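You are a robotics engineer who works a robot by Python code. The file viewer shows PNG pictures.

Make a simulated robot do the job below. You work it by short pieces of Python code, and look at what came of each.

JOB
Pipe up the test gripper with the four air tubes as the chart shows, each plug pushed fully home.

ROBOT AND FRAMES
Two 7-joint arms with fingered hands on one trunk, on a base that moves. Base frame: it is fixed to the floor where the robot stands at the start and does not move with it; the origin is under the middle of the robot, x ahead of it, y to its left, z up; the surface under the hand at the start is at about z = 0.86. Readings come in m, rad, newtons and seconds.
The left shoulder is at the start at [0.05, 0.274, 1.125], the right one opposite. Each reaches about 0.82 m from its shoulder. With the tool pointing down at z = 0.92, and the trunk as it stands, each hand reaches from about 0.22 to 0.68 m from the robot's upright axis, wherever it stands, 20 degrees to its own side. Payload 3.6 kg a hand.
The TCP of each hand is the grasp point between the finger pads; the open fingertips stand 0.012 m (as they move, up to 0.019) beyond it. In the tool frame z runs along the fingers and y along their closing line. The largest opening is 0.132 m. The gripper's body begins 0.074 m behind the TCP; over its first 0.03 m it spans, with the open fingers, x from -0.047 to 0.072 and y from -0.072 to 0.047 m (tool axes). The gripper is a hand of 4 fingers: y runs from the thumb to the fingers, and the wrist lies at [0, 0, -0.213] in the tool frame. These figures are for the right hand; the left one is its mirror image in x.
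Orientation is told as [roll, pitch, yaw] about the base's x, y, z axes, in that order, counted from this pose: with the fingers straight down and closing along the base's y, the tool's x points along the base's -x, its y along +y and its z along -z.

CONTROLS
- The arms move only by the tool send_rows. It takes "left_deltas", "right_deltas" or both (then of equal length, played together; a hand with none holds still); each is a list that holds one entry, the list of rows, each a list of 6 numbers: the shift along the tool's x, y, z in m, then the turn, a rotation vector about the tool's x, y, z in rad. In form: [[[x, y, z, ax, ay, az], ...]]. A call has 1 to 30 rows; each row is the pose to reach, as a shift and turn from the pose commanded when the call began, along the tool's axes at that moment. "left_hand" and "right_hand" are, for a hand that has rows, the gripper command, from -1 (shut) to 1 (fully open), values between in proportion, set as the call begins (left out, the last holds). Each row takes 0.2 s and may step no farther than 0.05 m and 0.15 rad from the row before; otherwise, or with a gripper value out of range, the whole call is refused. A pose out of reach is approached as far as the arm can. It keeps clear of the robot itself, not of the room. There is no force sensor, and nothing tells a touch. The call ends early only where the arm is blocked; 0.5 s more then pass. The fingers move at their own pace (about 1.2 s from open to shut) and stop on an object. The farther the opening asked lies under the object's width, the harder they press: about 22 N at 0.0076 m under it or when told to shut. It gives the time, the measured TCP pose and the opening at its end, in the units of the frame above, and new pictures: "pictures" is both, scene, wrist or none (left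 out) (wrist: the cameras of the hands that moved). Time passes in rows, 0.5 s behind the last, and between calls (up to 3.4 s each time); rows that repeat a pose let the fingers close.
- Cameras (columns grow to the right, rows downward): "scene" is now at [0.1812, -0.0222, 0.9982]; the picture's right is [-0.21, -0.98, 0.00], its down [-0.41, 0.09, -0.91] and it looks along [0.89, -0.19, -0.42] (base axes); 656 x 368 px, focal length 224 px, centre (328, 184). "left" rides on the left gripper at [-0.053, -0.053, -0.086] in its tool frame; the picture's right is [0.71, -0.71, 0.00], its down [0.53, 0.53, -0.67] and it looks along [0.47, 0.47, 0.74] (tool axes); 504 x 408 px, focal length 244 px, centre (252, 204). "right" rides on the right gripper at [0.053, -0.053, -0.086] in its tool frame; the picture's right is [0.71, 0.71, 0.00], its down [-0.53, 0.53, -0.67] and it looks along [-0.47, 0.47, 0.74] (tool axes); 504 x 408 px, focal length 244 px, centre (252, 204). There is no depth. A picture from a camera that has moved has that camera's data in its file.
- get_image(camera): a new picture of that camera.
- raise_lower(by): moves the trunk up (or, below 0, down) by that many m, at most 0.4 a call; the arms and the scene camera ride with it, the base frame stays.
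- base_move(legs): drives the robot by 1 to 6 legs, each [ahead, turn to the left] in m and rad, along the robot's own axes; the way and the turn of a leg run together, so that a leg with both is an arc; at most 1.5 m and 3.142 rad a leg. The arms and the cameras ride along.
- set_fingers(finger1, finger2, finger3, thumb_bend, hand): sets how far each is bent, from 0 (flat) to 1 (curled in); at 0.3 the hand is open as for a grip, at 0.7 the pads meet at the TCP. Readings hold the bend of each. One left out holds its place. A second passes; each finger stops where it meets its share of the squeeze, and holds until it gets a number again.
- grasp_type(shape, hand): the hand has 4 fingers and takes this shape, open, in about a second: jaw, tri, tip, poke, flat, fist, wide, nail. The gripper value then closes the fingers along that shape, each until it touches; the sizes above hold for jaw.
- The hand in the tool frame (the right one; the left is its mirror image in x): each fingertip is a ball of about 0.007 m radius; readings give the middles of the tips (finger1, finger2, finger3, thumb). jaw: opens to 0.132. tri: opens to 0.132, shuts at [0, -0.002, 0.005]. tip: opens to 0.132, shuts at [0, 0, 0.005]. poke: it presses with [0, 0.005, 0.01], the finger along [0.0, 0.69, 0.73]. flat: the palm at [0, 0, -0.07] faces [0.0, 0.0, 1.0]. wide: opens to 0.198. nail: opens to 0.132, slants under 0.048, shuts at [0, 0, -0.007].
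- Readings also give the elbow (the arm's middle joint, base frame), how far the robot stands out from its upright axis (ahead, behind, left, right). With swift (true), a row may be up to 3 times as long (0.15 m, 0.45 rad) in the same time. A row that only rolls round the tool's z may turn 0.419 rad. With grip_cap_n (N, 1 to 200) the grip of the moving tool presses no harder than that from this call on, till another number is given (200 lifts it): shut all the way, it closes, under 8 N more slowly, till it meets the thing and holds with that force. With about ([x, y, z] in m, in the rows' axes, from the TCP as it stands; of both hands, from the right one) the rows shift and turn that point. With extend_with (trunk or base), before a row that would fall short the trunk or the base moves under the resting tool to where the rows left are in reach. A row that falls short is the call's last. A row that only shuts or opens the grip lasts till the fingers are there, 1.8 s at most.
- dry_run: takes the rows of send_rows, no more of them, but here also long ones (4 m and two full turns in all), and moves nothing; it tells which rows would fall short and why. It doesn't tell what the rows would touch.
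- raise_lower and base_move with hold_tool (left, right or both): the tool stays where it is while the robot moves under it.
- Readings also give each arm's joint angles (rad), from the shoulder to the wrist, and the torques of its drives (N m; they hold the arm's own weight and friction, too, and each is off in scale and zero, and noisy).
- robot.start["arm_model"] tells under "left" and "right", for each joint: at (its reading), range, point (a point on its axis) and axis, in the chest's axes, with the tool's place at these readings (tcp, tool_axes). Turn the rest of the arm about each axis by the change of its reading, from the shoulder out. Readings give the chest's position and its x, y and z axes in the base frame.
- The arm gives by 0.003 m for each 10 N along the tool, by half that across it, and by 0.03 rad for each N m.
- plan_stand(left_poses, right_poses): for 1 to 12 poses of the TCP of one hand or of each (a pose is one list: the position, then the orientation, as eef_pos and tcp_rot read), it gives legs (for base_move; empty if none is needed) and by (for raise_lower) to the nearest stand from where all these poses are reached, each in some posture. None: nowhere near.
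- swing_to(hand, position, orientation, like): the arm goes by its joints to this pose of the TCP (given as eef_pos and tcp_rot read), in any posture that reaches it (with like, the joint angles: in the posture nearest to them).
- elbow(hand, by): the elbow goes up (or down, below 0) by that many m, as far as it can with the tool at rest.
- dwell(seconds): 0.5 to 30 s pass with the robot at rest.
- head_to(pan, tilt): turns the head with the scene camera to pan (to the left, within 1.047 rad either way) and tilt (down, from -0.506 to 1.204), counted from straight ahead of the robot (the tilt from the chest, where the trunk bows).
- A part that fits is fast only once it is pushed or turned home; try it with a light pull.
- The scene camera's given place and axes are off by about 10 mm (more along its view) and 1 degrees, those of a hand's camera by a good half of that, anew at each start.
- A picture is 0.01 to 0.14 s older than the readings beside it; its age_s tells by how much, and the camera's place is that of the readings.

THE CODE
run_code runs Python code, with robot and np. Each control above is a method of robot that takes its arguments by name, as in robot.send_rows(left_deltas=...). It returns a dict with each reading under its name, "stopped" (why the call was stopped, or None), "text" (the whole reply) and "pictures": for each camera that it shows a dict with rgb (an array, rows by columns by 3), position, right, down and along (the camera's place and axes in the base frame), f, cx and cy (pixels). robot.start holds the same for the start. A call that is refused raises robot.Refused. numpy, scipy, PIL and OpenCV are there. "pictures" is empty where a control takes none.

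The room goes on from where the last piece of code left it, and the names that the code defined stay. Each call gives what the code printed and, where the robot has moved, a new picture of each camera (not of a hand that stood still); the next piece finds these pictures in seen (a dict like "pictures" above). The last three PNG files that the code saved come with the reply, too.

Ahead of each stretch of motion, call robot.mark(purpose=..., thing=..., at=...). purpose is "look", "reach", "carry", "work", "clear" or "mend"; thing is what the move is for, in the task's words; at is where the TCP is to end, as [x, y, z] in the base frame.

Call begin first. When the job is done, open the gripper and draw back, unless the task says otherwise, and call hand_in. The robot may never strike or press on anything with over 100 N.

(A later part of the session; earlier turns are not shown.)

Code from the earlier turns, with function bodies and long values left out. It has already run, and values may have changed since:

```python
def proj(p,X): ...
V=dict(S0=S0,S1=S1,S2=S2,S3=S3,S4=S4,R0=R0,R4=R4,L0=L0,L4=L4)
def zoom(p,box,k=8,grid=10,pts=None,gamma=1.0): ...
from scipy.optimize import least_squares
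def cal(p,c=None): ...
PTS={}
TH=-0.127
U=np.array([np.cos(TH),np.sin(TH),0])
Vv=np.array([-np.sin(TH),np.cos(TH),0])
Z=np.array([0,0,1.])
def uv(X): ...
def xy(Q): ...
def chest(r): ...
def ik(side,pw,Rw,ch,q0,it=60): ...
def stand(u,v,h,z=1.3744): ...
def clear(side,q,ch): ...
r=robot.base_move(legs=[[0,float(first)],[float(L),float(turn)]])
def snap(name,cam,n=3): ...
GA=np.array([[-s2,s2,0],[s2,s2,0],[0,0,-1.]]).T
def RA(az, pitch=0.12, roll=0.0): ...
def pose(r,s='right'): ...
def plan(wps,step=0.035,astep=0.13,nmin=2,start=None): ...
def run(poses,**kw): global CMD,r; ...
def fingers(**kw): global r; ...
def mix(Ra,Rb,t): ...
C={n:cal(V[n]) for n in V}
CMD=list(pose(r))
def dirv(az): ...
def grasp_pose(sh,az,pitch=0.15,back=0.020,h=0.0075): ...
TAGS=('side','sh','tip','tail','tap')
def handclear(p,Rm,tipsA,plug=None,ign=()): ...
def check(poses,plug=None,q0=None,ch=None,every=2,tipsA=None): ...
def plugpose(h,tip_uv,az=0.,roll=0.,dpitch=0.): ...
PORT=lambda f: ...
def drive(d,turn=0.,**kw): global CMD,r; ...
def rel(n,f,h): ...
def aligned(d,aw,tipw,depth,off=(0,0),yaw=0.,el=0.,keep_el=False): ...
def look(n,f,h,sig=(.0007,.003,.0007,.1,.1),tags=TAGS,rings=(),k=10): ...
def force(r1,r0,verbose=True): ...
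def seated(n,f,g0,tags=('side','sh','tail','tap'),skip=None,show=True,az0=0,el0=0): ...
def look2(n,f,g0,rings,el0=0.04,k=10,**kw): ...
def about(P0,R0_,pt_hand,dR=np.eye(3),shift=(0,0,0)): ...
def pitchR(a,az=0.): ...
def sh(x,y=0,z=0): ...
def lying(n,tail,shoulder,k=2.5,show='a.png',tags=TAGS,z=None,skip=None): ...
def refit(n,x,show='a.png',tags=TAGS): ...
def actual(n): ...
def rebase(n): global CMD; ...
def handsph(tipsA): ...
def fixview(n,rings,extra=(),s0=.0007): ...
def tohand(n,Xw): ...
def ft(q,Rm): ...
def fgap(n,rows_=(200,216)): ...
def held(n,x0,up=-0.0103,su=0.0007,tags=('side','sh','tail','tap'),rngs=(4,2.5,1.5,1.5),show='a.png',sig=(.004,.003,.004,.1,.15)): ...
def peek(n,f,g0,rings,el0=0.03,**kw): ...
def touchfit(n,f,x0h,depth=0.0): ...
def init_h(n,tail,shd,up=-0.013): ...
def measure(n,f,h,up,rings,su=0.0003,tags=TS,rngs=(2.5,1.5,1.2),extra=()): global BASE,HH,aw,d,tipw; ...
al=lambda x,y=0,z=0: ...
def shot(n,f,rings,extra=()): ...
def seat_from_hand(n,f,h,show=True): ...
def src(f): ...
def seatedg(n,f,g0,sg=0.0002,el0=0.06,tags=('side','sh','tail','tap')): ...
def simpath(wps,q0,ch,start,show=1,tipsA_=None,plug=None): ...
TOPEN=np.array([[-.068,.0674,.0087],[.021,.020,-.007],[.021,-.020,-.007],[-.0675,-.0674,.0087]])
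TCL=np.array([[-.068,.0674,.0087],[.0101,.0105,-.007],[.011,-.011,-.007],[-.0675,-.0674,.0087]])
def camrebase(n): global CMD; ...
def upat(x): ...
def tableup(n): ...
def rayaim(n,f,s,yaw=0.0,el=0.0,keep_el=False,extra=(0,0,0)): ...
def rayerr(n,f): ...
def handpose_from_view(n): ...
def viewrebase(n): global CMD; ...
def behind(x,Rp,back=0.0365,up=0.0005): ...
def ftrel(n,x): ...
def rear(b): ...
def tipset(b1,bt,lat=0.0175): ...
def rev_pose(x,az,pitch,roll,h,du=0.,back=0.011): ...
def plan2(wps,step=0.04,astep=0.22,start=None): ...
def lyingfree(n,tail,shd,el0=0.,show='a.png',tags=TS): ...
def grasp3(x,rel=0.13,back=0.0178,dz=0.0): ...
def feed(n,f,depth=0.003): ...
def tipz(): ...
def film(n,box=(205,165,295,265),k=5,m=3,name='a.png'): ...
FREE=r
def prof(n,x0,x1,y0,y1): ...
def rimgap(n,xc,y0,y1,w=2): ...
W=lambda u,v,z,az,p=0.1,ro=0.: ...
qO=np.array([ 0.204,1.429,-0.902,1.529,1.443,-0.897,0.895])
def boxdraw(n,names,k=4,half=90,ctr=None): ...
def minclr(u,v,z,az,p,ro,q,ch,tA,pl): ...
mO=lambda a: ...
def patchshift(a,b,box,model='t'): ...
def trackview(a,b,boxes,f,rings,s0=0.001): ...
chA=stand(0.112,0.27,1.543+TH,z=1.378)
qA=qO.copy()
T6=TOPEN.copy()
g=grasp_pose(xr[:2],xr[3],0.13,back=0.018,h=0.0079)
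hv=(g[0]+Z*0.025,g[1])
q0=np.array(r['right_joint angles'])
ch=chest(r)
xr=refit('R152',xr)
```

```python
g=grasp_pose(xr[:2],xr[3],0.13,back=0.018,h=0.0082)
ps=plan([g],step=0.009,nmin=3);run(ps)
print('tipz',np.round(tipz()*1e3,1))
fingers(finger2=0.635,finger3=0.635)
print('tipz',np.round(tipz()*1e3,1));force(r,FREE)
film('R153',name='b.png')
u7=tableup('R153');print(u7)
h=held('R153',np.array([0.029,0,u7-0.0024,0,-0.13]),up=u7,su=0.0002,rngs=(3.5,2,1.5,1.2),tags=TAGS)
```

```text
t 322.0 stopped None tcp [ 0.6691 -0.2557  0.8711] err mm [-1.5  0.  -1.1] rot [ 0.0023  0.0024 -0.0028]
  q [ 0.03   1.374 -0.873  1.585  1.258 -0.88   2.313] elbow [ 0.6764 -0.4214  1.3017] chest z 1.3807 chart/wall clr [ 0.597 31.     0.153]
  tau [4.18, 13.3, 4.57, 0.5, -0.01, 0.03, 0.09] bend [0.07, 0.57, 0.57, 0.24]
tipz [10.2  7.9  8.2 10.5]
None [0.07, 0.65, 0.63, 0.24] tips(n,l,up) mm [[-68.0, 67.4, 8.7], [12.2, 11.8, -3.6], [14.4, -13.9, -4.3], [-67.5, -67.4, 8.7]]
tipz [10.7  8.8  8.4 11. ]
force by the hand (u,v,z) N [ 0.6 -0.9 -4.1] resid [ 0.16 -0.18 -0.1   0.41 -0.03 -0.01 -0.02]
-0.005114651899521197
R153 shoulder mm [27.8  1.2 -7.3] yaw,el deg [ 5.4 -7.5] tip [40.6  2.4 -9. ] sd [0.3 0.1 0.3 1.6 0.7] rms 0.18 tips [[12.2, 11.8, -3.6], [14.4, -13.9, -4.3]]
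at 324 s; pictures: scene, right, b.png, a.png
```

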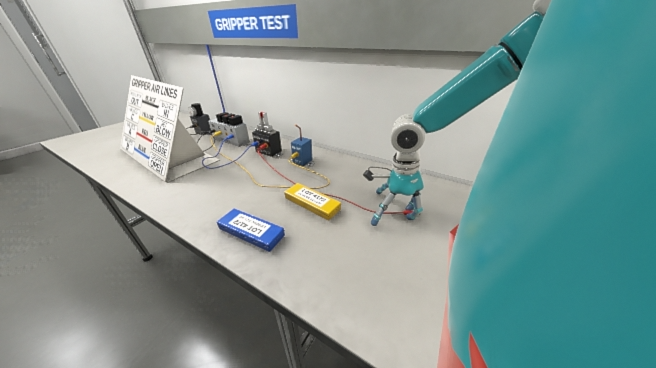

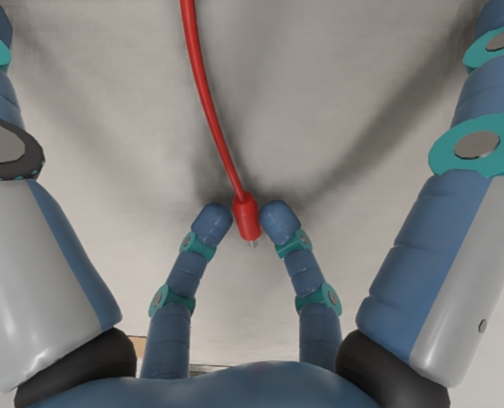

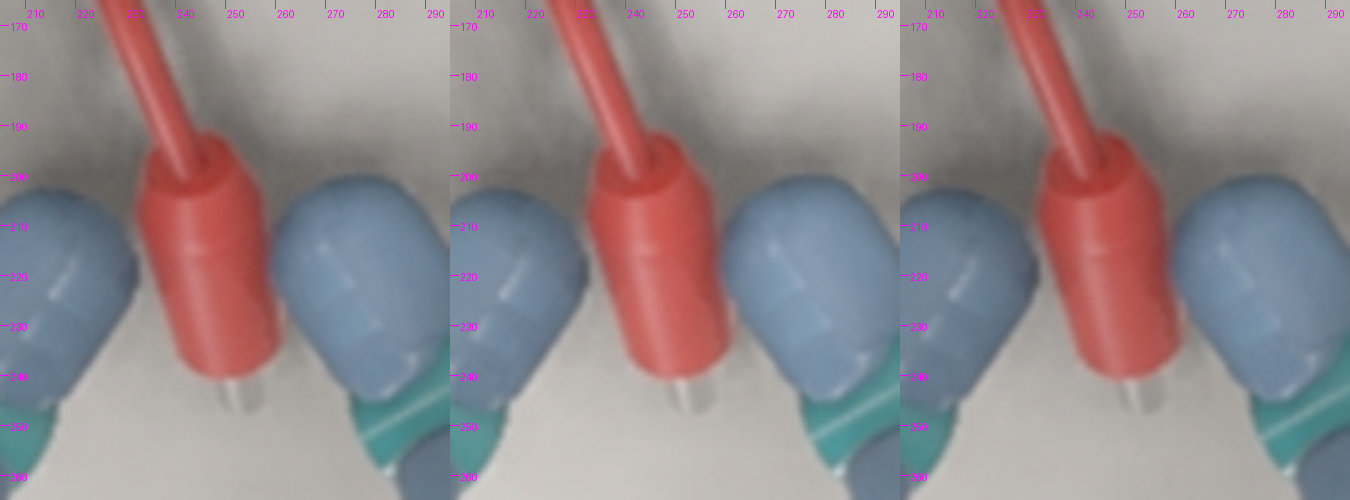

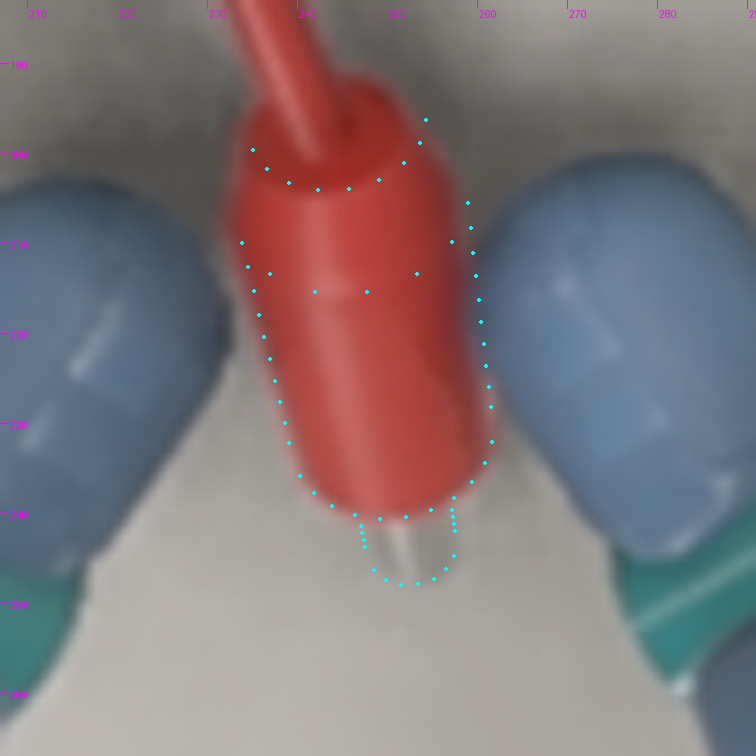

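```python
run([(CMD[0]+Z*0.0012,CMD[1])])
fingers(finger2=0.67,finger3=0.67)
print('tipz',np.round(tipz()*1e3,1));force(r,FREE)
film('R154',name='b.png')
UPT=tableup('R154');print(UPT)
h=held('R154',np.array([0.028,0,UPT-0.0022,0.03,-0.13]),up=UPT,su=0.0002,rngs=(3.5,2,1.5,1.2),tags=TAGS)
```

```text
t 324.2 stopped None tcp [ 0.6704 -0.2561  0.8723] err mm [-0.1 -0.4 -1.1] rot [-0.0001  0.0003 -0.0015]
  q [ 0.03   1.377 -0.871  1.587  1.262 -0.881  2.313] elbow [ 0.6764 -0.42    1.3007] chest z 1.3807 chart/wall clr [ 0.597 31.     0.153]
  tau [5.0, 11.75, 4.36, 0.06, 0.03, 0.2, 0.04] bend [0.07, 0.63, 0.64, 0.24]
None [0.07, 0.65, 0.63, 0.24] tips(n,l,up) mm [[-68.0, 67.4, 8.7], [9.5, 9.7, -7.8], [11.5, -11.8, -8.4], [-67.5, -67.4, 8.7]]
tipz [14.3  7.8  7.4 14.2]
force by the hand (u,v,z) N [ 0.6 -0.2 -8. ] resid [ 0.21 -0.22 -0.17  0.69 -0.04 -0.01 -0.01]
-0.008772154860363956
R154 shoulder mm [ 27.6   1.  -13.9] yaw,el deg [  6.2 -17. ] tip [ 40.    2.3 -17.7] sd [0.5 0.1 0.4 1.  0.7] rms 0.23 tips [[9.5, 9.7, -7.8], [11.5, -11.8, -8.4]]
at 325 s; pictures: scene, right, b.png, a.png
```

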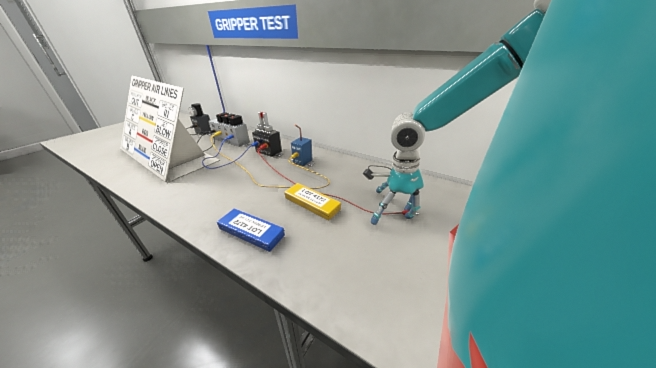

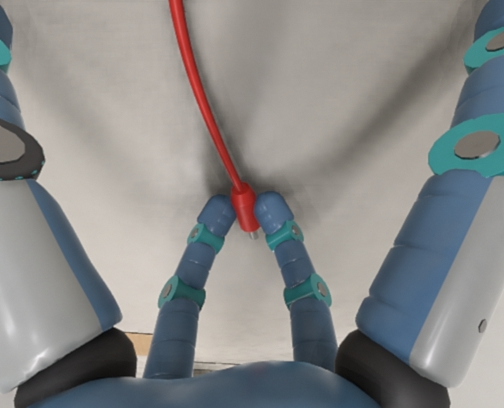

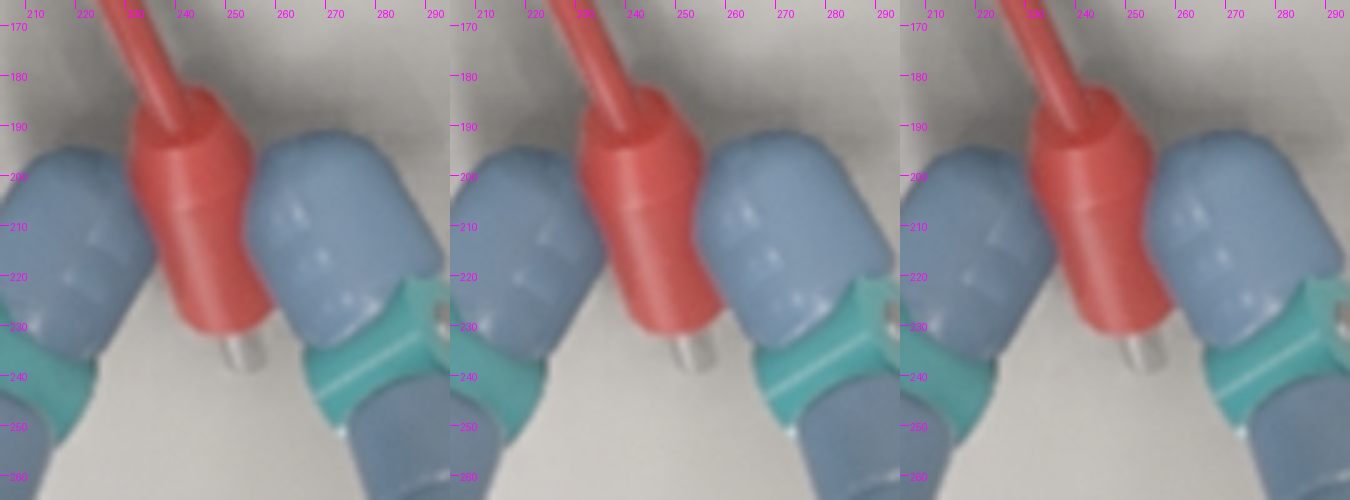

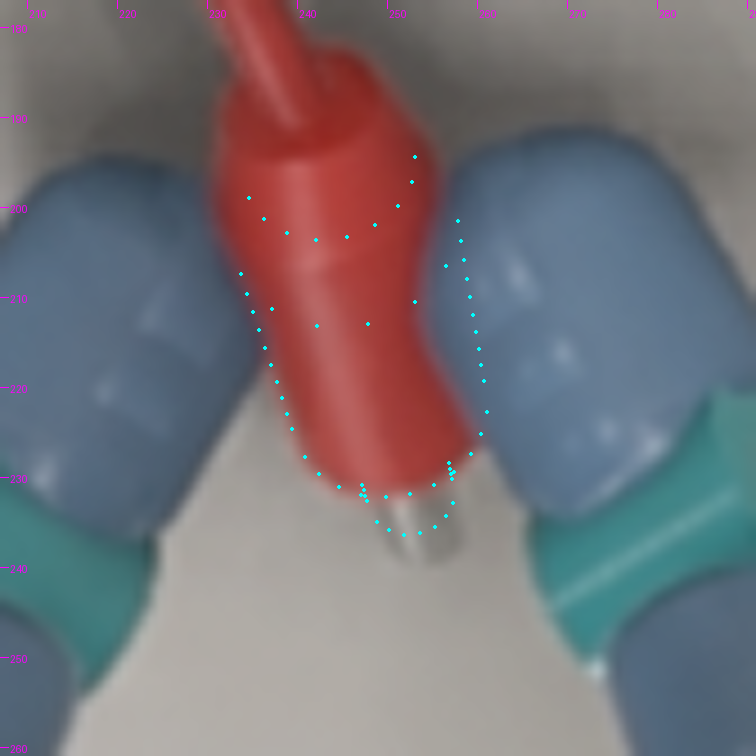

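```python
h=held('R154',init_h('R154',(240.5,194.5),(250,232),up=UPT),up=UPT,su=0.0002,rngs=(2,1.5,1.2),tags=TAGS)
tA=np.array(r['right_fingertips'])@GA
for roll in (-0.1,-0.2):
    hh=h.copy();hh[4]=-0.08;hh[2]=-0.0102+0.015*hh[4]
    p,Rm=plugpose(hh,PORT('A')+[0.0065,0,0],roll=roll);print(roll,handclear(p,Rm,tA))
hh=np.array([0.0295,0,-0.0115,0,-0.07]);p,Rm=plugpose(hh,PORT('A')+[0.0065,0,0],roll=-0.2);print(handclear(p,Rm,TCL))
```

```text
R154 shoulder mm [ 24.6   1.2 -10.7] yaw,el deg [ 9.4 -7.9] tip [ 37.3   3.3 -12.5] sd [0.3 0.1 0.2 0.8 0.4] rms 0.16 tips [[9.5, 9.7, -7.8], [11.5, -11.8, -8.4]]
-0.1 [(-1.7, 'valves', 'k1'), (11.2, 'pC', 'f1'), (12.0, 'sol', 'k1')]
-0.2 [(-1.7, 'valves', 'k1'), (8.9, 'pC', 'f1'), (12.2, 'sol', 'k1')]
[(6.6, 'valves', 'k1'), (8.4, 'pC', 'f1'), (15.4, 'pB', 'f2')]
at 325 s; pictures: a.png
```

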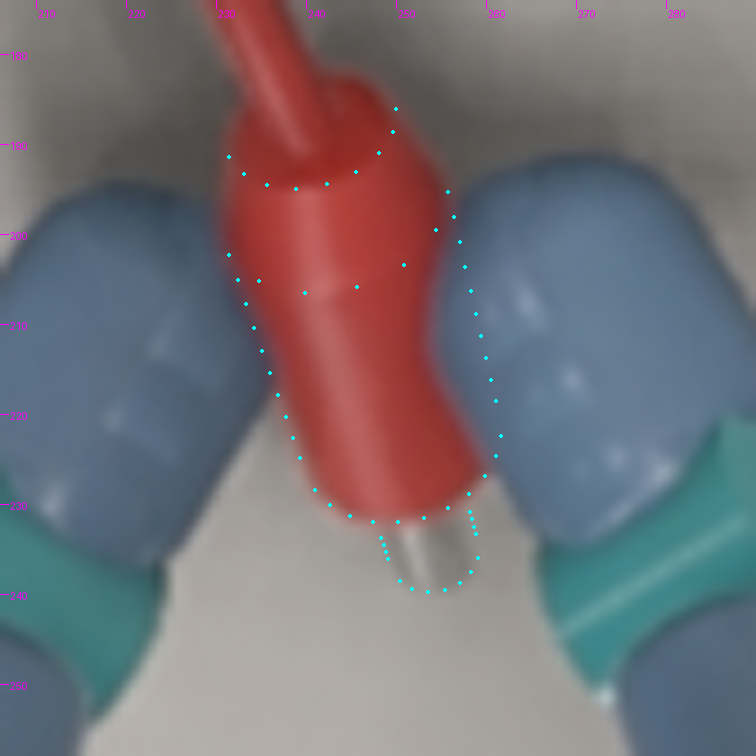

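```python
robot.mark(purpose='mend',thing='second plug of the red tube',at=CMD[0].tolist())
fingers(finger2=0.585,finger3=0.585)
snap('R155','right',5);C['R155']=cal(V['R155'])
zoom(V['R155'],(200,165,300,265),8,gamma=.7).save('b.png')
print('tipz',np.round(tipz()*1e3,1))
```

```text
None [0.07, 0.56, 0.56, 0.24] tips(n,l,up) mm [[-68.0, 67.4, 8.7], [19.9, 19.9, -9.8], [18.9, -19.2, -8.0], [-67.5, -67.4, 8.7]]
tipz [12.4  5.3  6.9 12.1]
at 327 s; pictures: scene, b.png
```

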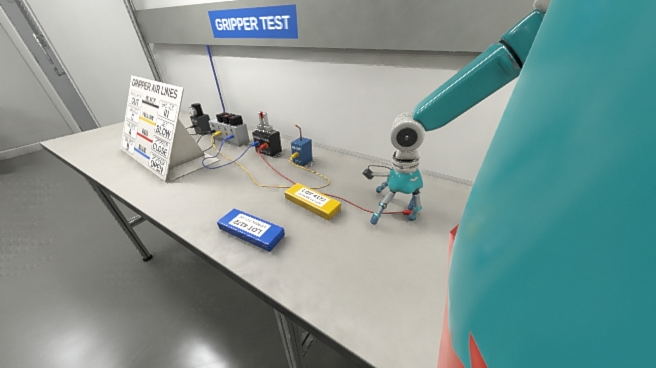

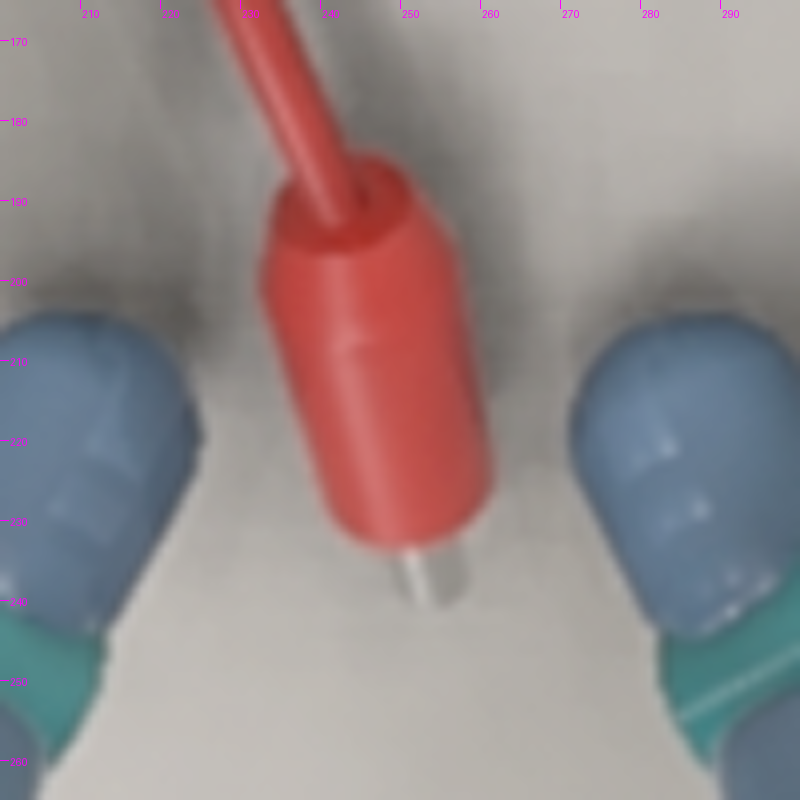

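```python
xr=lying('R155',(242,190),(251,228),k=1,show='t.jpg')
xr=refit('R155',xr,show='t.jpg')
zc=CMD[0][2];old=[CMD[0].copy(),CMD[1].copy()]
camrebase('R155');print(uv(old[0]),uv(CMD[0]),uv(pose(r)[0]))
CMD[0][2]=zc
g=grasp_pose(xr[:2],xr[3],0.13,back=0.0188,h=0.0082);g=(np.r_[g[0][:2],zc+0.0002],g[1])
print(uv(g[0]-CMD[0])*1e3)
ps=[(CMD[0]+Z*0.005,CMD[1]),((CMD[0]+g[0])/2+Z*0.006,mix(CMD[1],g[1],.5)),(g[0]+Z*0.004,g[1]),g]
run(ps)
print('tipz',np.round(tipz()*1e3,1))
snap('R156','right',5);C['R156']=cal(V['R156'])
u7=tableup('R156');print(u7)
h=held('R156',np.array([0.0295,0,u7-0.0024,0,-0.13]),up=u7,su=0.0002,rngs=(3.5,2,1.5,1.2),tags=TAGS)
```

```text
plug shoulder [ 0.6797 -0.2833  0.8668] az -66.5 el -2.9 rms 0.34 picked len 31.7
plug shoulder [ 0.6795 -0.2829  0.867 ] az -66.3 el -0.1 rms 0.28 moved mm [-0.2  0.4  0.3]
reading vs camera mm [ 0.6  0.8 -2.8] cmd vs camera [ 0.1 -0.7 -2.6]
[ 0.6706 -0.2557  0.8734] [ 0.6705 -0.255   0.876 ] [ 0.6711 -0.2542  0.8732]
[-4.0841  1.9603  0.2   ]
t 327.9 stopped None tcp [ 0.6672 -0.254   0.8735] err mm [ 0.8 -1.  -0.1] rot [-0.0032 -0.0049  0.0005]
  q [ 0.04   1.379 -0.888  1.614  1.213 -0.887  2.224] elbow [ 0.6785 -0.4201  1.3004] chest z 1.38 chart/wall clr [ 0.598 31.     0.155]
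  tau [4.31, 12.52, 4.42, 0.8, 0.0, -0.05, 0.08] bend [0.07, 0.58, 0.58, 0.24]
tipz [12.4  9.2  8.8 12. ]
-0.007561490047317012
R156 shoulder mm [26.8  1.3 -9.9] yaw,el deg [-0.8 -8.2] tip [ 39.7   1.1 -11.8] sd [0.3 0.1 0.2 0.4 0.4] rms 0.16 tips [[18.3, 18.2, -6.1], [17.7, -18.9, -6.3]]
at 328 s; pictures: scene, right, a.png
```

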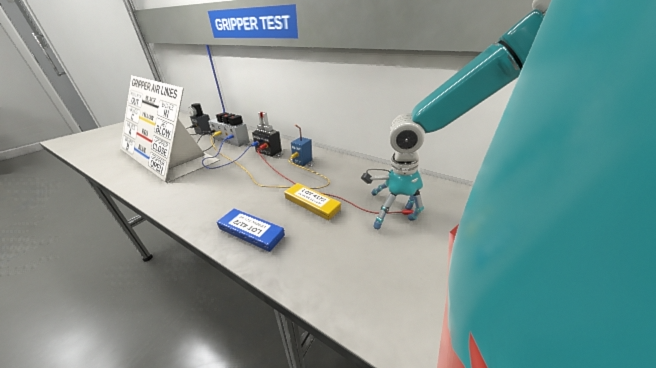

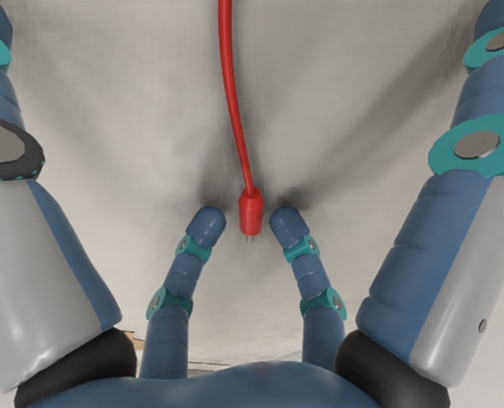

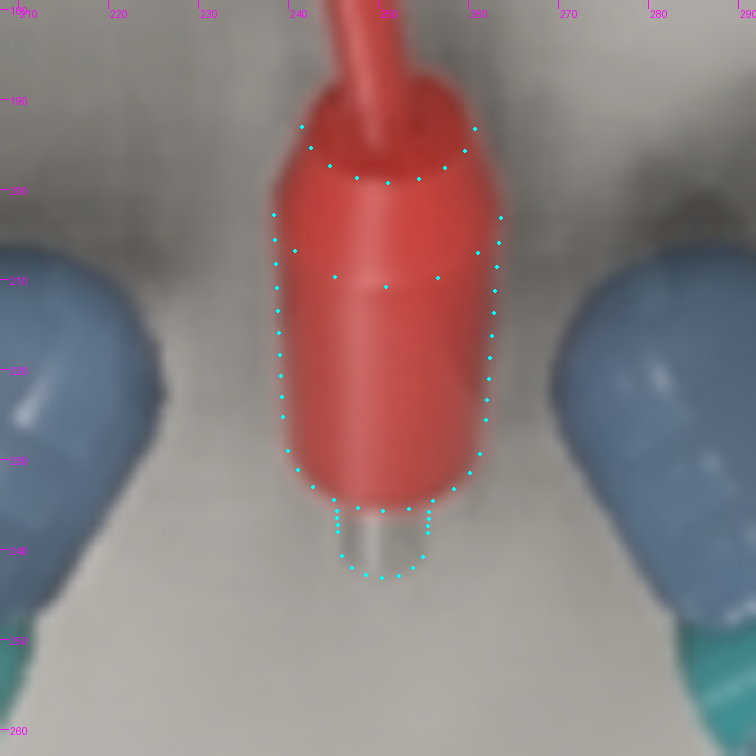

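```python
az=xr[3];sft=-0.0034*dirv(az)+0.0016*dirv(az+np.pi/2)+[0,0,-0.0004]
p=(CMD[0]+xy(sft),CMD[1]);run([p])
snap('R157','right',4);C['R157']=cal(V['R157'])
u7=tableup('R157');print(u7)
h=held('R157',np.array([0.0298,0,u7-0.0024,0,-0.13]),up=-0.0071,su=0.0002,rngs=(3.5,2,1.5,1.2),tags=TAGS,show=None)
if abs(h[1]+0.0002)<0.0009 and h[0]>0.0285:
    fingers(finger2=0.635,finger3=0.635)
    print('tipz',np.round(tipz()*1e3,1));force(r,FREE)
    film('R158',name='b.png')
    h=held('R158',h,up=-0.0071,su=0.0002,rngs=(3.5,2,1.5,1.2),tags=TAGS)
```

```text
t 328.5 stopped None tcp [ 0.6679 -0.2487  0.8714] err mm [ 1.4  0.6 -1.8] rot [-0.0032 -0.0049  0.0005]
  q [ 0.052  1.37  -0.887  1.602  1.215 -0.897  2.217] elbow [ 0.6773 -0.4176  1.2973] chest z 1.38 chart/wall clr [ 0.593 31.     0.156]
  tau [5.24, 12.47, 4.67, 0.08, 0.03, -0.12, 0.01] bend [0.07, 0.58, 0.58, 0.24]
-0.006602766809261295
R157 shoulder mm [ 31.6  -0.5 -10. ] yaw,el deg [-0.7 -8. ] tip [ 44.4  -0.6 -11.8] sd [0.3 0.1 0.2 0.4 0.4] rms 0.16 tips [[18.3, 18.2, -6.1], [17.7, -18.9, -6.3]]
None [0.07, 0.63, 0.63, 0.24] tips(n,l,up) mm [[-68.0, 67.4, 8.7], [12.7, 13.9, -6.0], [12.4, -12.8, -6.6], [-67.5, -67.4, 8.7]]
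tipz [10.3  6.4  5.7  9.9]
force by the hand (u,v,z) N [ 0.9 -0.5 -2.2] resid [-0.06 -0.22 -0.13  0.77 -0.06 -0.01  0.04]
R158 shoulder mm [ 31.4  -0.6 -10.1] yaw,el deg [ 0.  -8.2] tip [ 44.2  -0.6 -11.9] sd [0.3 0.1 0.2 0.7 0.4] rms 0.25 tips [[12.7, 13.9, -6.0], [12.4, -12.8, -6.6]]
at 329 s; pictures: scene, right, b.png, a.png
```

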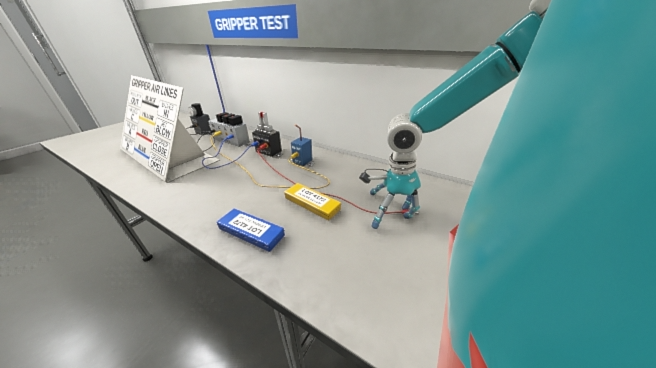

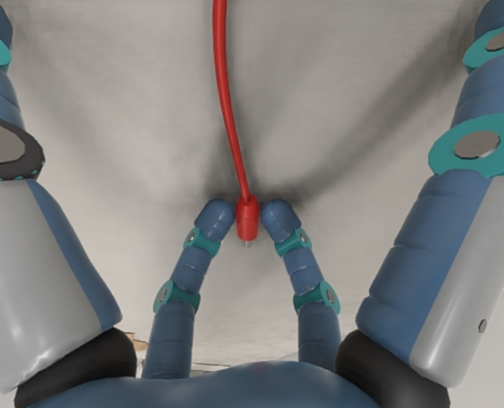

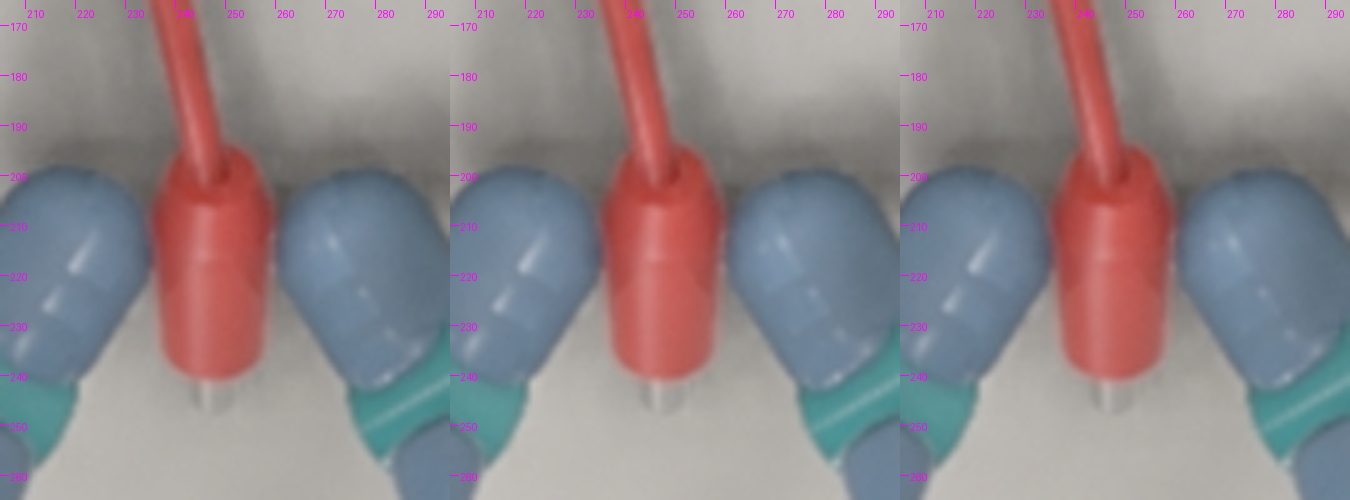

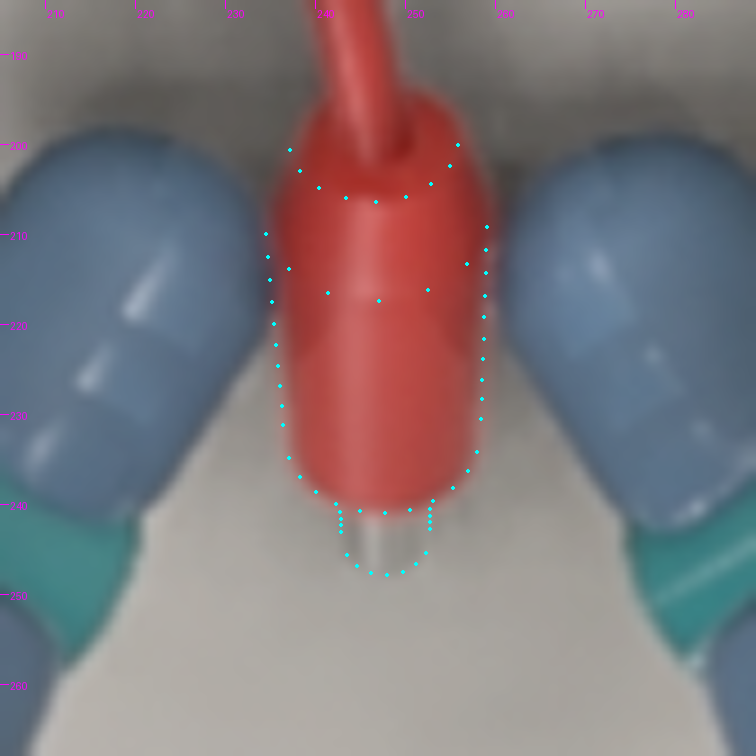

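```python
fingers(finger2=0.67,finger3=0.67)
print('tipz',np.round(tipz()*1e3,1));force(r,FREE)
film('R159',name='b.png')
UPT=tableup('R159');print(UPT)
h=held('R159',np.array([0.029,-0.0003,-0.0114,0,-0.13]),up=-0.009,su=0.0002,rngs=(3,2,1.5,1.2),tags=TAGS)
```

```text
None [0.07, 0.64, 0.64, 0.24] tips(n,l,up) mm [[-68.0, 67.4, 8.7], [10.7, 11.0, -7.1], [10.1, -10.5, -6.8], [-67.5, -67.4, 8.7]]
tipz [11.9  6.7  6.8 11.4]
force by the hand (u,v,z) N [ 0.4 -0.  -5.6] resid [ 0.2  -1.03  0.01  0.81 -0.08 -0.03  0.05]
-0.007247717921193302
R159 shoulder mm [ 30.9  -0.2 -10.6] yaw,el deg [ 4.3 -4.6] tip [ 43.8   0.8 -11.6] sd [0.3 0.1 0.3 1.1 0.5] rms 0.27 tips [[10.7, 11.0, -7.1], [10.1, -10.5, -6.8]]
at 331 s; pictures: scene, b.png, a.png
```

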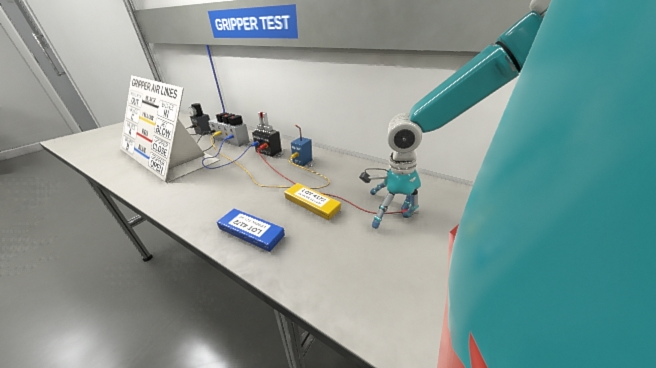

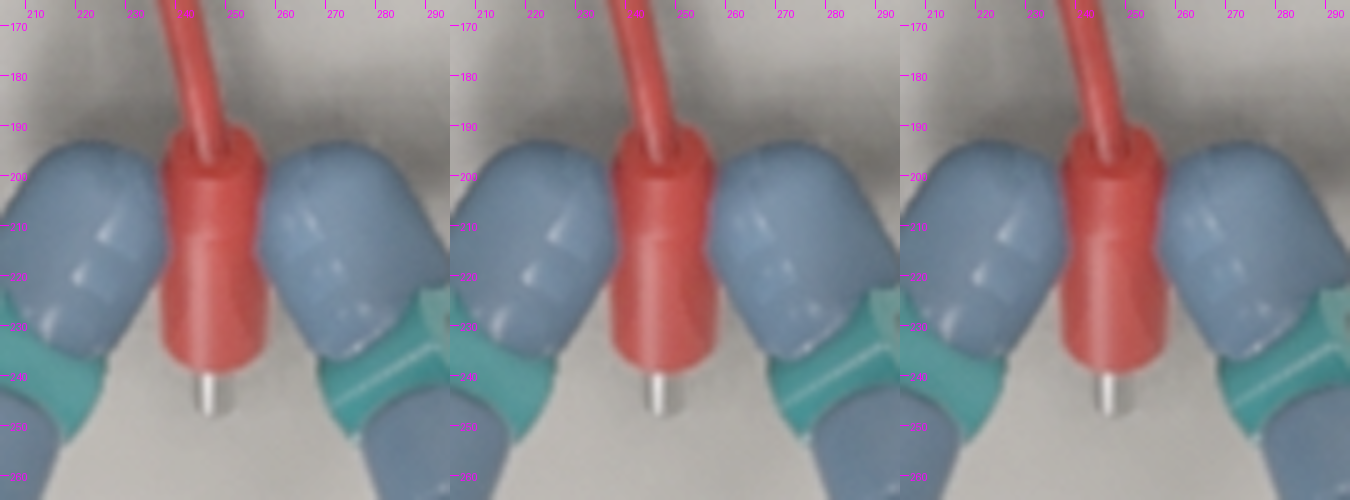

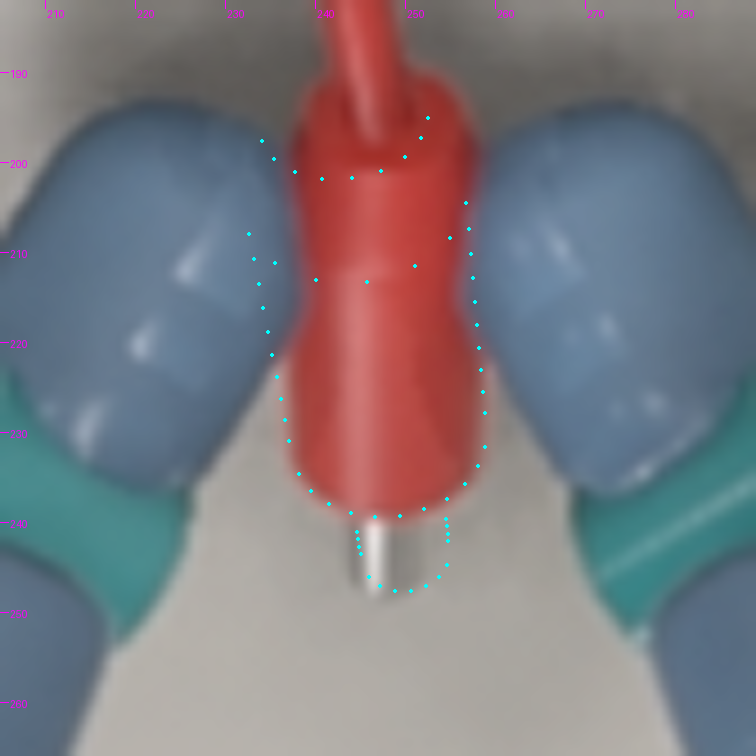

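```python
UP=-0.0097
h=np.array([0.0305,-0.0004,-0.0108,0,-0.07])
q0=np.array(r['right_joint angles']);ch=chest(r);tA=np.array(r['right_fingertips'])@GA
wl=[(CMD[0]+Z*0.008,CMD[1]),(CMD[0]+Z*0.028+0.003*Vv,CMD[1]),W(0.678,-0.22,0.965,-52,0.1),W(0.703,-0.18,1.05,-28,0.06),W(0.722,-0.16,1.10,-10,0.03,-0.05)]
q1,ps=simpath(wl,q0,ch,CMD,tipsA_=tA,plug=h)
for dv in (0.3,0.45,0.55,0.6,0.65,0.68):
    chd=(ch[0]+xy(np.array([0.031*dv,dv,0])),ch[1]);pe=(wl[-1][0]+xy(np.array([0.031*dv,dv,0])),wl[-1][1])
    print(dv,np.round(clear('right',q1,chd),3),handclear(*pe,tA,h)[:2])
pa=plugpose(h,PORT('A')+[-0.010,0,0.007],roll=-0.2)
wd=[W(0.735,0.522,1.05,-8,0.0,-0.12),W(0.705,0.522,0.99,-5,0.0,-0.2),W(0.69,0.521,0.95,-2,0.03,-0.2),pa]
check(plan(wd,step=0.02,start=pe),plug=h,q0=q1,ch=chd,every=1,tipsA=tA)
robot.mark(purpose='carry',thing='second red plug to VALVES A',at=pa[0].tolist())
run(plan(wl,step=0.03,astep=0.14))
snap('R160','right',5);C['R160']=cal(V['R160'])
h=held('R160',h,up=UP,su=0.0002,tags=TAGS,rngs=(3,2,1.5,1.2))
```

```text
ok True n 10 q [ 0.25  1.77 -0.68  1.65  1.74 -1.18  0.95] elbow [ 0.68 -0.41  1.43] arm 548 lim 0.73 (87.9, 'ybox', 'cam')
0.3 [ 0.264 31.     0.119] [(71.3, 'noz', 'plug'), (84.4, 'stalk', 'plug')]
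0.45 [ 0.134 31.     0.114] [(65.1, 'jaws', 'plug'), (109.7, 'chart', 'f0')]
0.55 [ 0.083 31.     0.111] [(81.0, 'jaws', 'f2'), (87.8, 'chart', 'cam')]
0.6 [ 0.08 31.    0.11] [(84.4, 'chart', 'f3'), (107.3, 'sol', 'f1')]
0.65 [ 0.078 31.     0.108] [(75.1, 'chart', 'f3'), (105.1, 'sol', 'plug')]
0.68 [ 0.076 31.     0.107] [(73.1, 'chart', 'f3'), (105.1, 'sol', 'plug')]
0  [ 0.26  1.73 -0.69  1.62  1.71 -1.19  0.94] [0.71 0.27 1.42] arm 69(31) [(73.6, 'chart', 'cam'), (93.3, 'sol', 'plug')]
1  [ 0.27  1.67 -0.71  1.58  1.68 -1.22  0.92] [0.71 0.28 1.4 ] arm 57(31) [(61.8, 'chart', 'cam'), (74.2, 'sol', 'plug')]
2  [ 0.29  1.61 -0.72  1.55  1.65 -1.24  0.91] [0.71 0.29 1.38] arm 48(31) [(52.0, 'chart', 'cam'), (55.6, 'sol', 'plug')]
3  [ 0.3   1.56 -0.74  1.52  1.61 -1.26  0.91] [0.71 0.29 1.37] arm 38(31) [(38.3, 'sol', 'plug'), (42.3, 'chart', 'cam')]
4  [ 0.32  1.51 -0.76  1.51  1.57 -1.27  0.93] [0.7  0.3  1.36] arm 31(31) [(23.7, 'sol', 'plug'), (34.3, 'chart', 'cam')]
5  [ 0.33  1.46 -0.79  1.5   1.54 -1.28  0.94] [0.7  0.3  1.34] arm 29(31) [(8.7, 'sol', 'plug'), (32.0, 'chart', 'cam')]
6  [ 0.34  1.42 -0.81  1.49  1.5  -1.28  0.94] [0.7  0.31 1.33] arm 30(31) [(10.9, 'sol', 'plug'), (24.1, 'valves', 'plug')]
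7  [ 0.34  1.38 -0.83  1.49  1.45 -1.26  0.96] [0.7  0.31 1.32] arm 32(31) [(9.6, 'valves', 'plug'), (18.3, 'sol', 'plug')]
8  [ 0.34  1.34 -0.86  1.48  1.4  -1.24  0.96] [0.69 0.32 1.31] arm 23(31) [(8.9, 'valves', 'plug'), (23.7, 'sol', 'plug')]
9  [ 0.35  1.3  -0.88  1.45  1.34 -1.23  0.97] [0.69 0.32 1.29] arm 16(31) [(10.7, 'valves', 'plug'), (18.8, 'pC', 'f1')]
10  [ 0.35  1.28 -0.9   1.43  1.31 -1.22  0.97] [0.69 0.32 1.29] arm 13(31) [(10.8, 'valves', 'plug'), (13.9, 'pC', 'f1')]
t 332.9 stopped None tcp [ 0.7213 -0.16    1.0989] err mm [-0.7 -0.  -1.1] rot [ 0.0044  0.0017 -0.0002]
  q [ 0.211  1.78  -0.658  1.656  1.74  -1.164  0.949] elbow [ 0.6849 -0.4079  1.4375] chest z 1.38 chart/wall clr [ 0.557 31.     0.128]
  tau [5.81, 14.23, 5.55, -0.73, -0.06, 0.02, 0.12] bend [0.07, 0.64, 0.65, 0.24]
R160 shoulder mm [ 30.   -0.4 -10.8] yaw,el deg [-1.1 -3.3] tip [ 42.9  -0.7 -11.6] sd [0.2 0.1 0.2 0.7 0.3] rms 0.09 tips [[10.7, 11.0, -7.1], [9.8, -10.5, -6.6]]
at 333 s; pictures: scene, right, a.png
```

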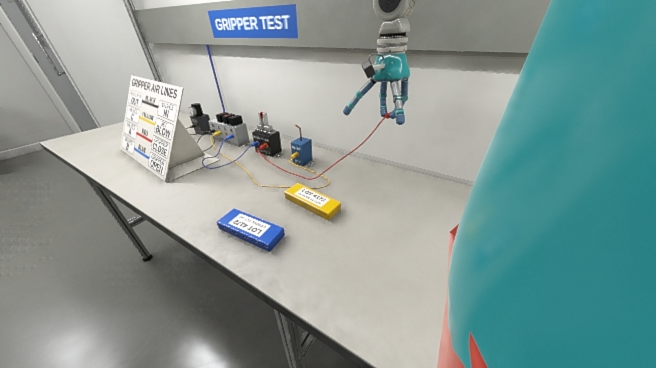

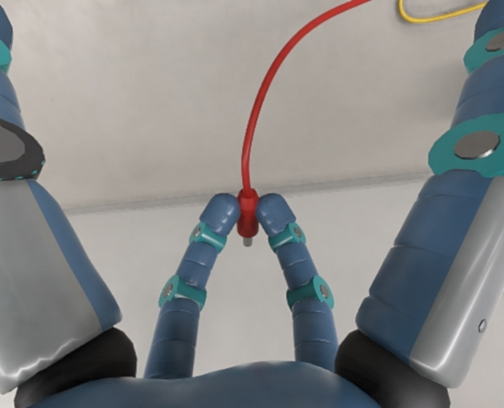

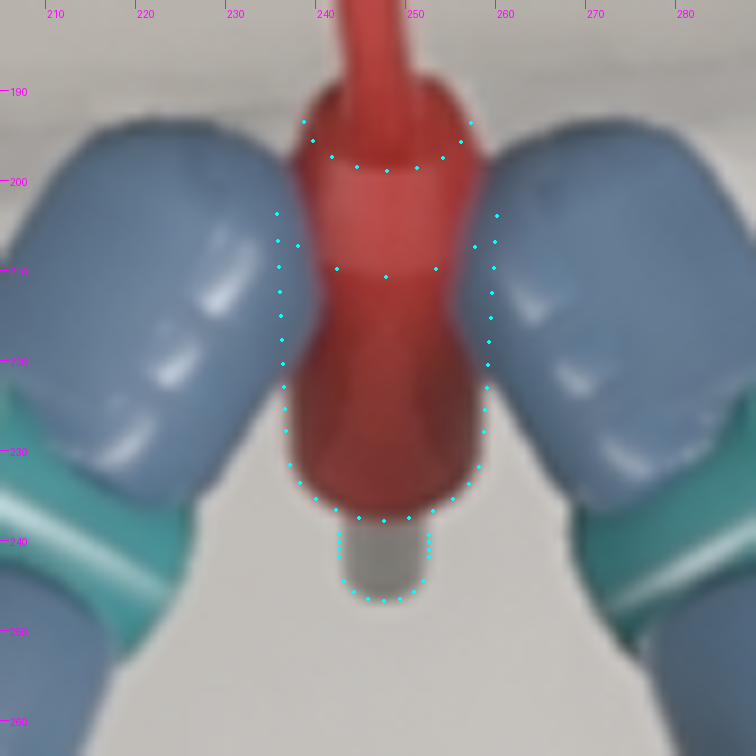

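```python
h160=h.copy()
drive(0.68,0.004)
snap('R161','right',5);C['R161']=cal(V['R161'])
h=held('R161',h,up=UP,su=0.0002,tags=TAGS,rngs=(3,2,1.5,1.2))
zoom(V['R161'],(0,0,504,408),2,grid=50,pts=proj(C['R161'],[PTS['A'],PTS['B']-0.028*U,PTS['C']-0.028*U,PTS['IN']-0.028*U]),gamma=.8).save('b.png')
```

```text
base [0.1093 0.2397 1.547 ]
t 337.4 stopped None tcp [0.7369 0.5357 1.0979] err mm [0. 0. 0.] rot [0. 0. 0.]
  q [ 0.211  1.78  -0.658  1.656  1.738 -1.162  0.951] elbow [0.6995 0.2853 1.4334] chest z 1.3803 chart/wall clr [ 0.07  31.     0.114]
  tau [6.53, 13.69, 5.86, -1.34, 0.02, -0.06, 0.04] bend [0.07, 0.65, 0.65, 0.24]
R161 shoulder mm [ 29.6  -0.  -10.8] yaw,el deg [ 0.  -3.5] tip [ 42.6  -0.  -11.6] sd [0.2 0.1 0.2 0.7 0.3] rms 0.11 tips [[10.0, 10.5, -7.2], [9.8, -10.5, -6.6]]
at 338 s; pictures: scene, right, left, a.png, b.png
```

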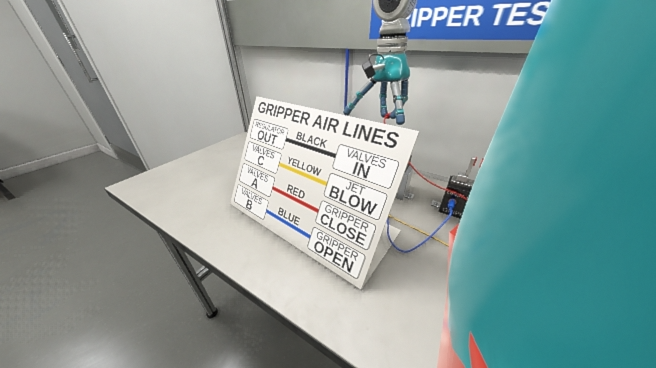

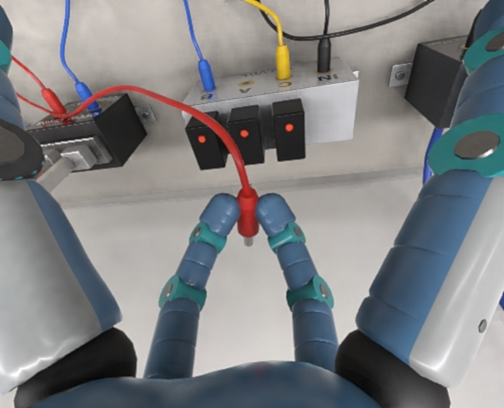

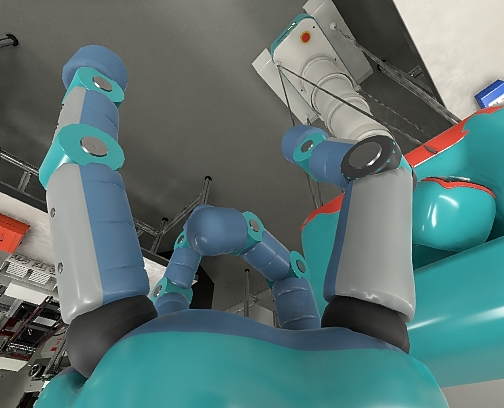

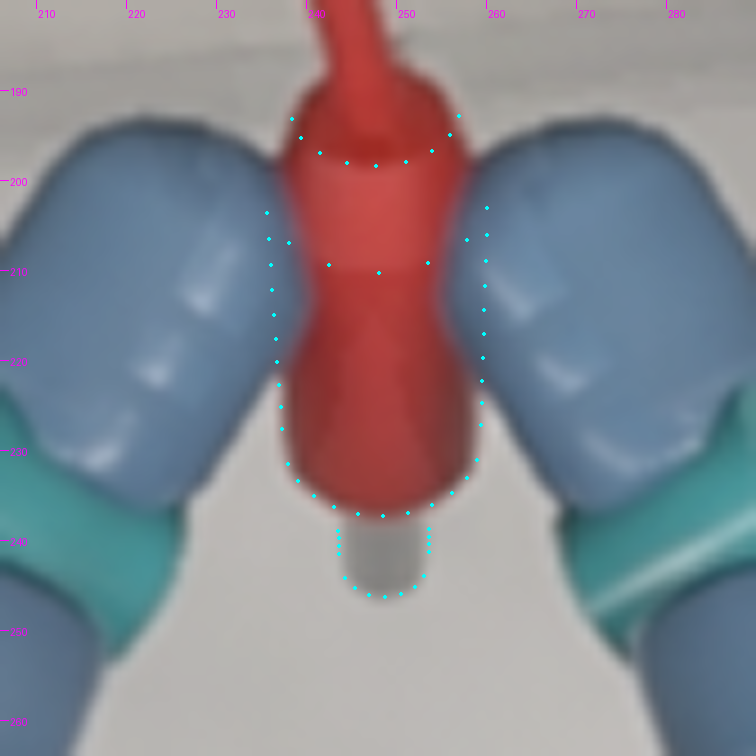

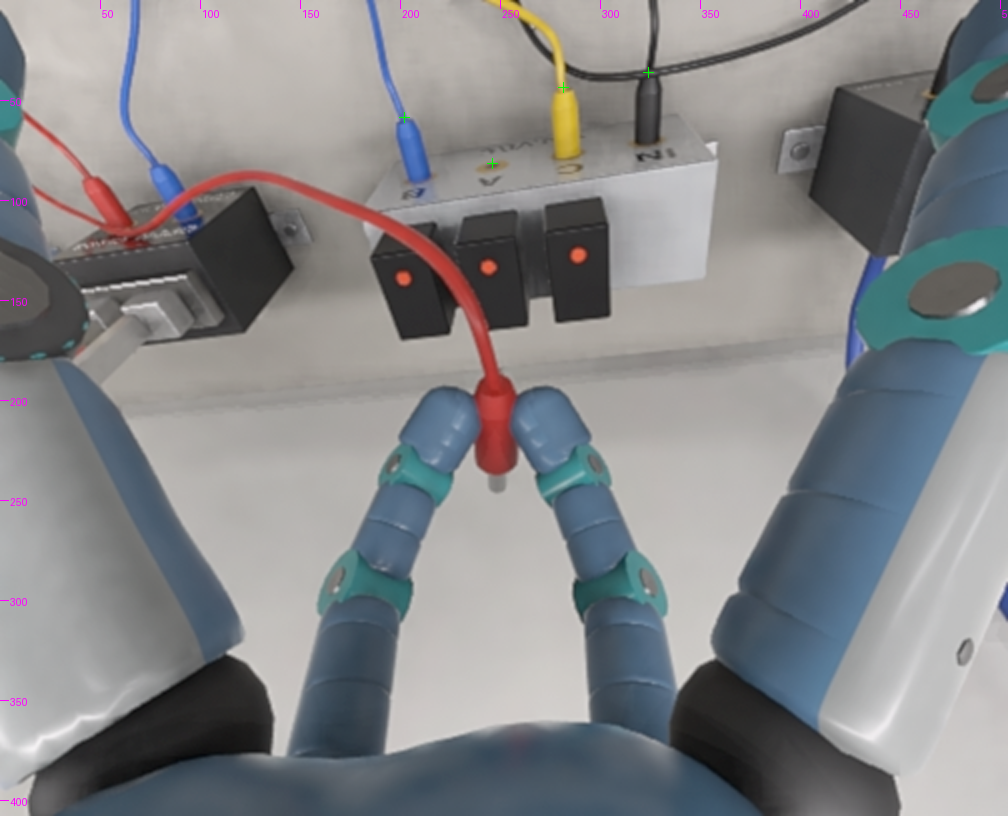

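```python
snap('S161','scene',4);C['S161']=cal(V['S161'])
zoom(V['S161'],(370,100,500,260),6).save('a.png')
zoom(V['R161'],(0,40,160,200),6,gamma=.8).save('b.png')
def tri(pa_,pb_):
    return least_squares(lambda X:np.r_[proj(C['R161'],X)-pa_,proj(C['S161'],X)-pb_],PTS['OPEN'],x_scale=1e-3)
```

```text
at 338 s; pictures: a.png, b.png
```

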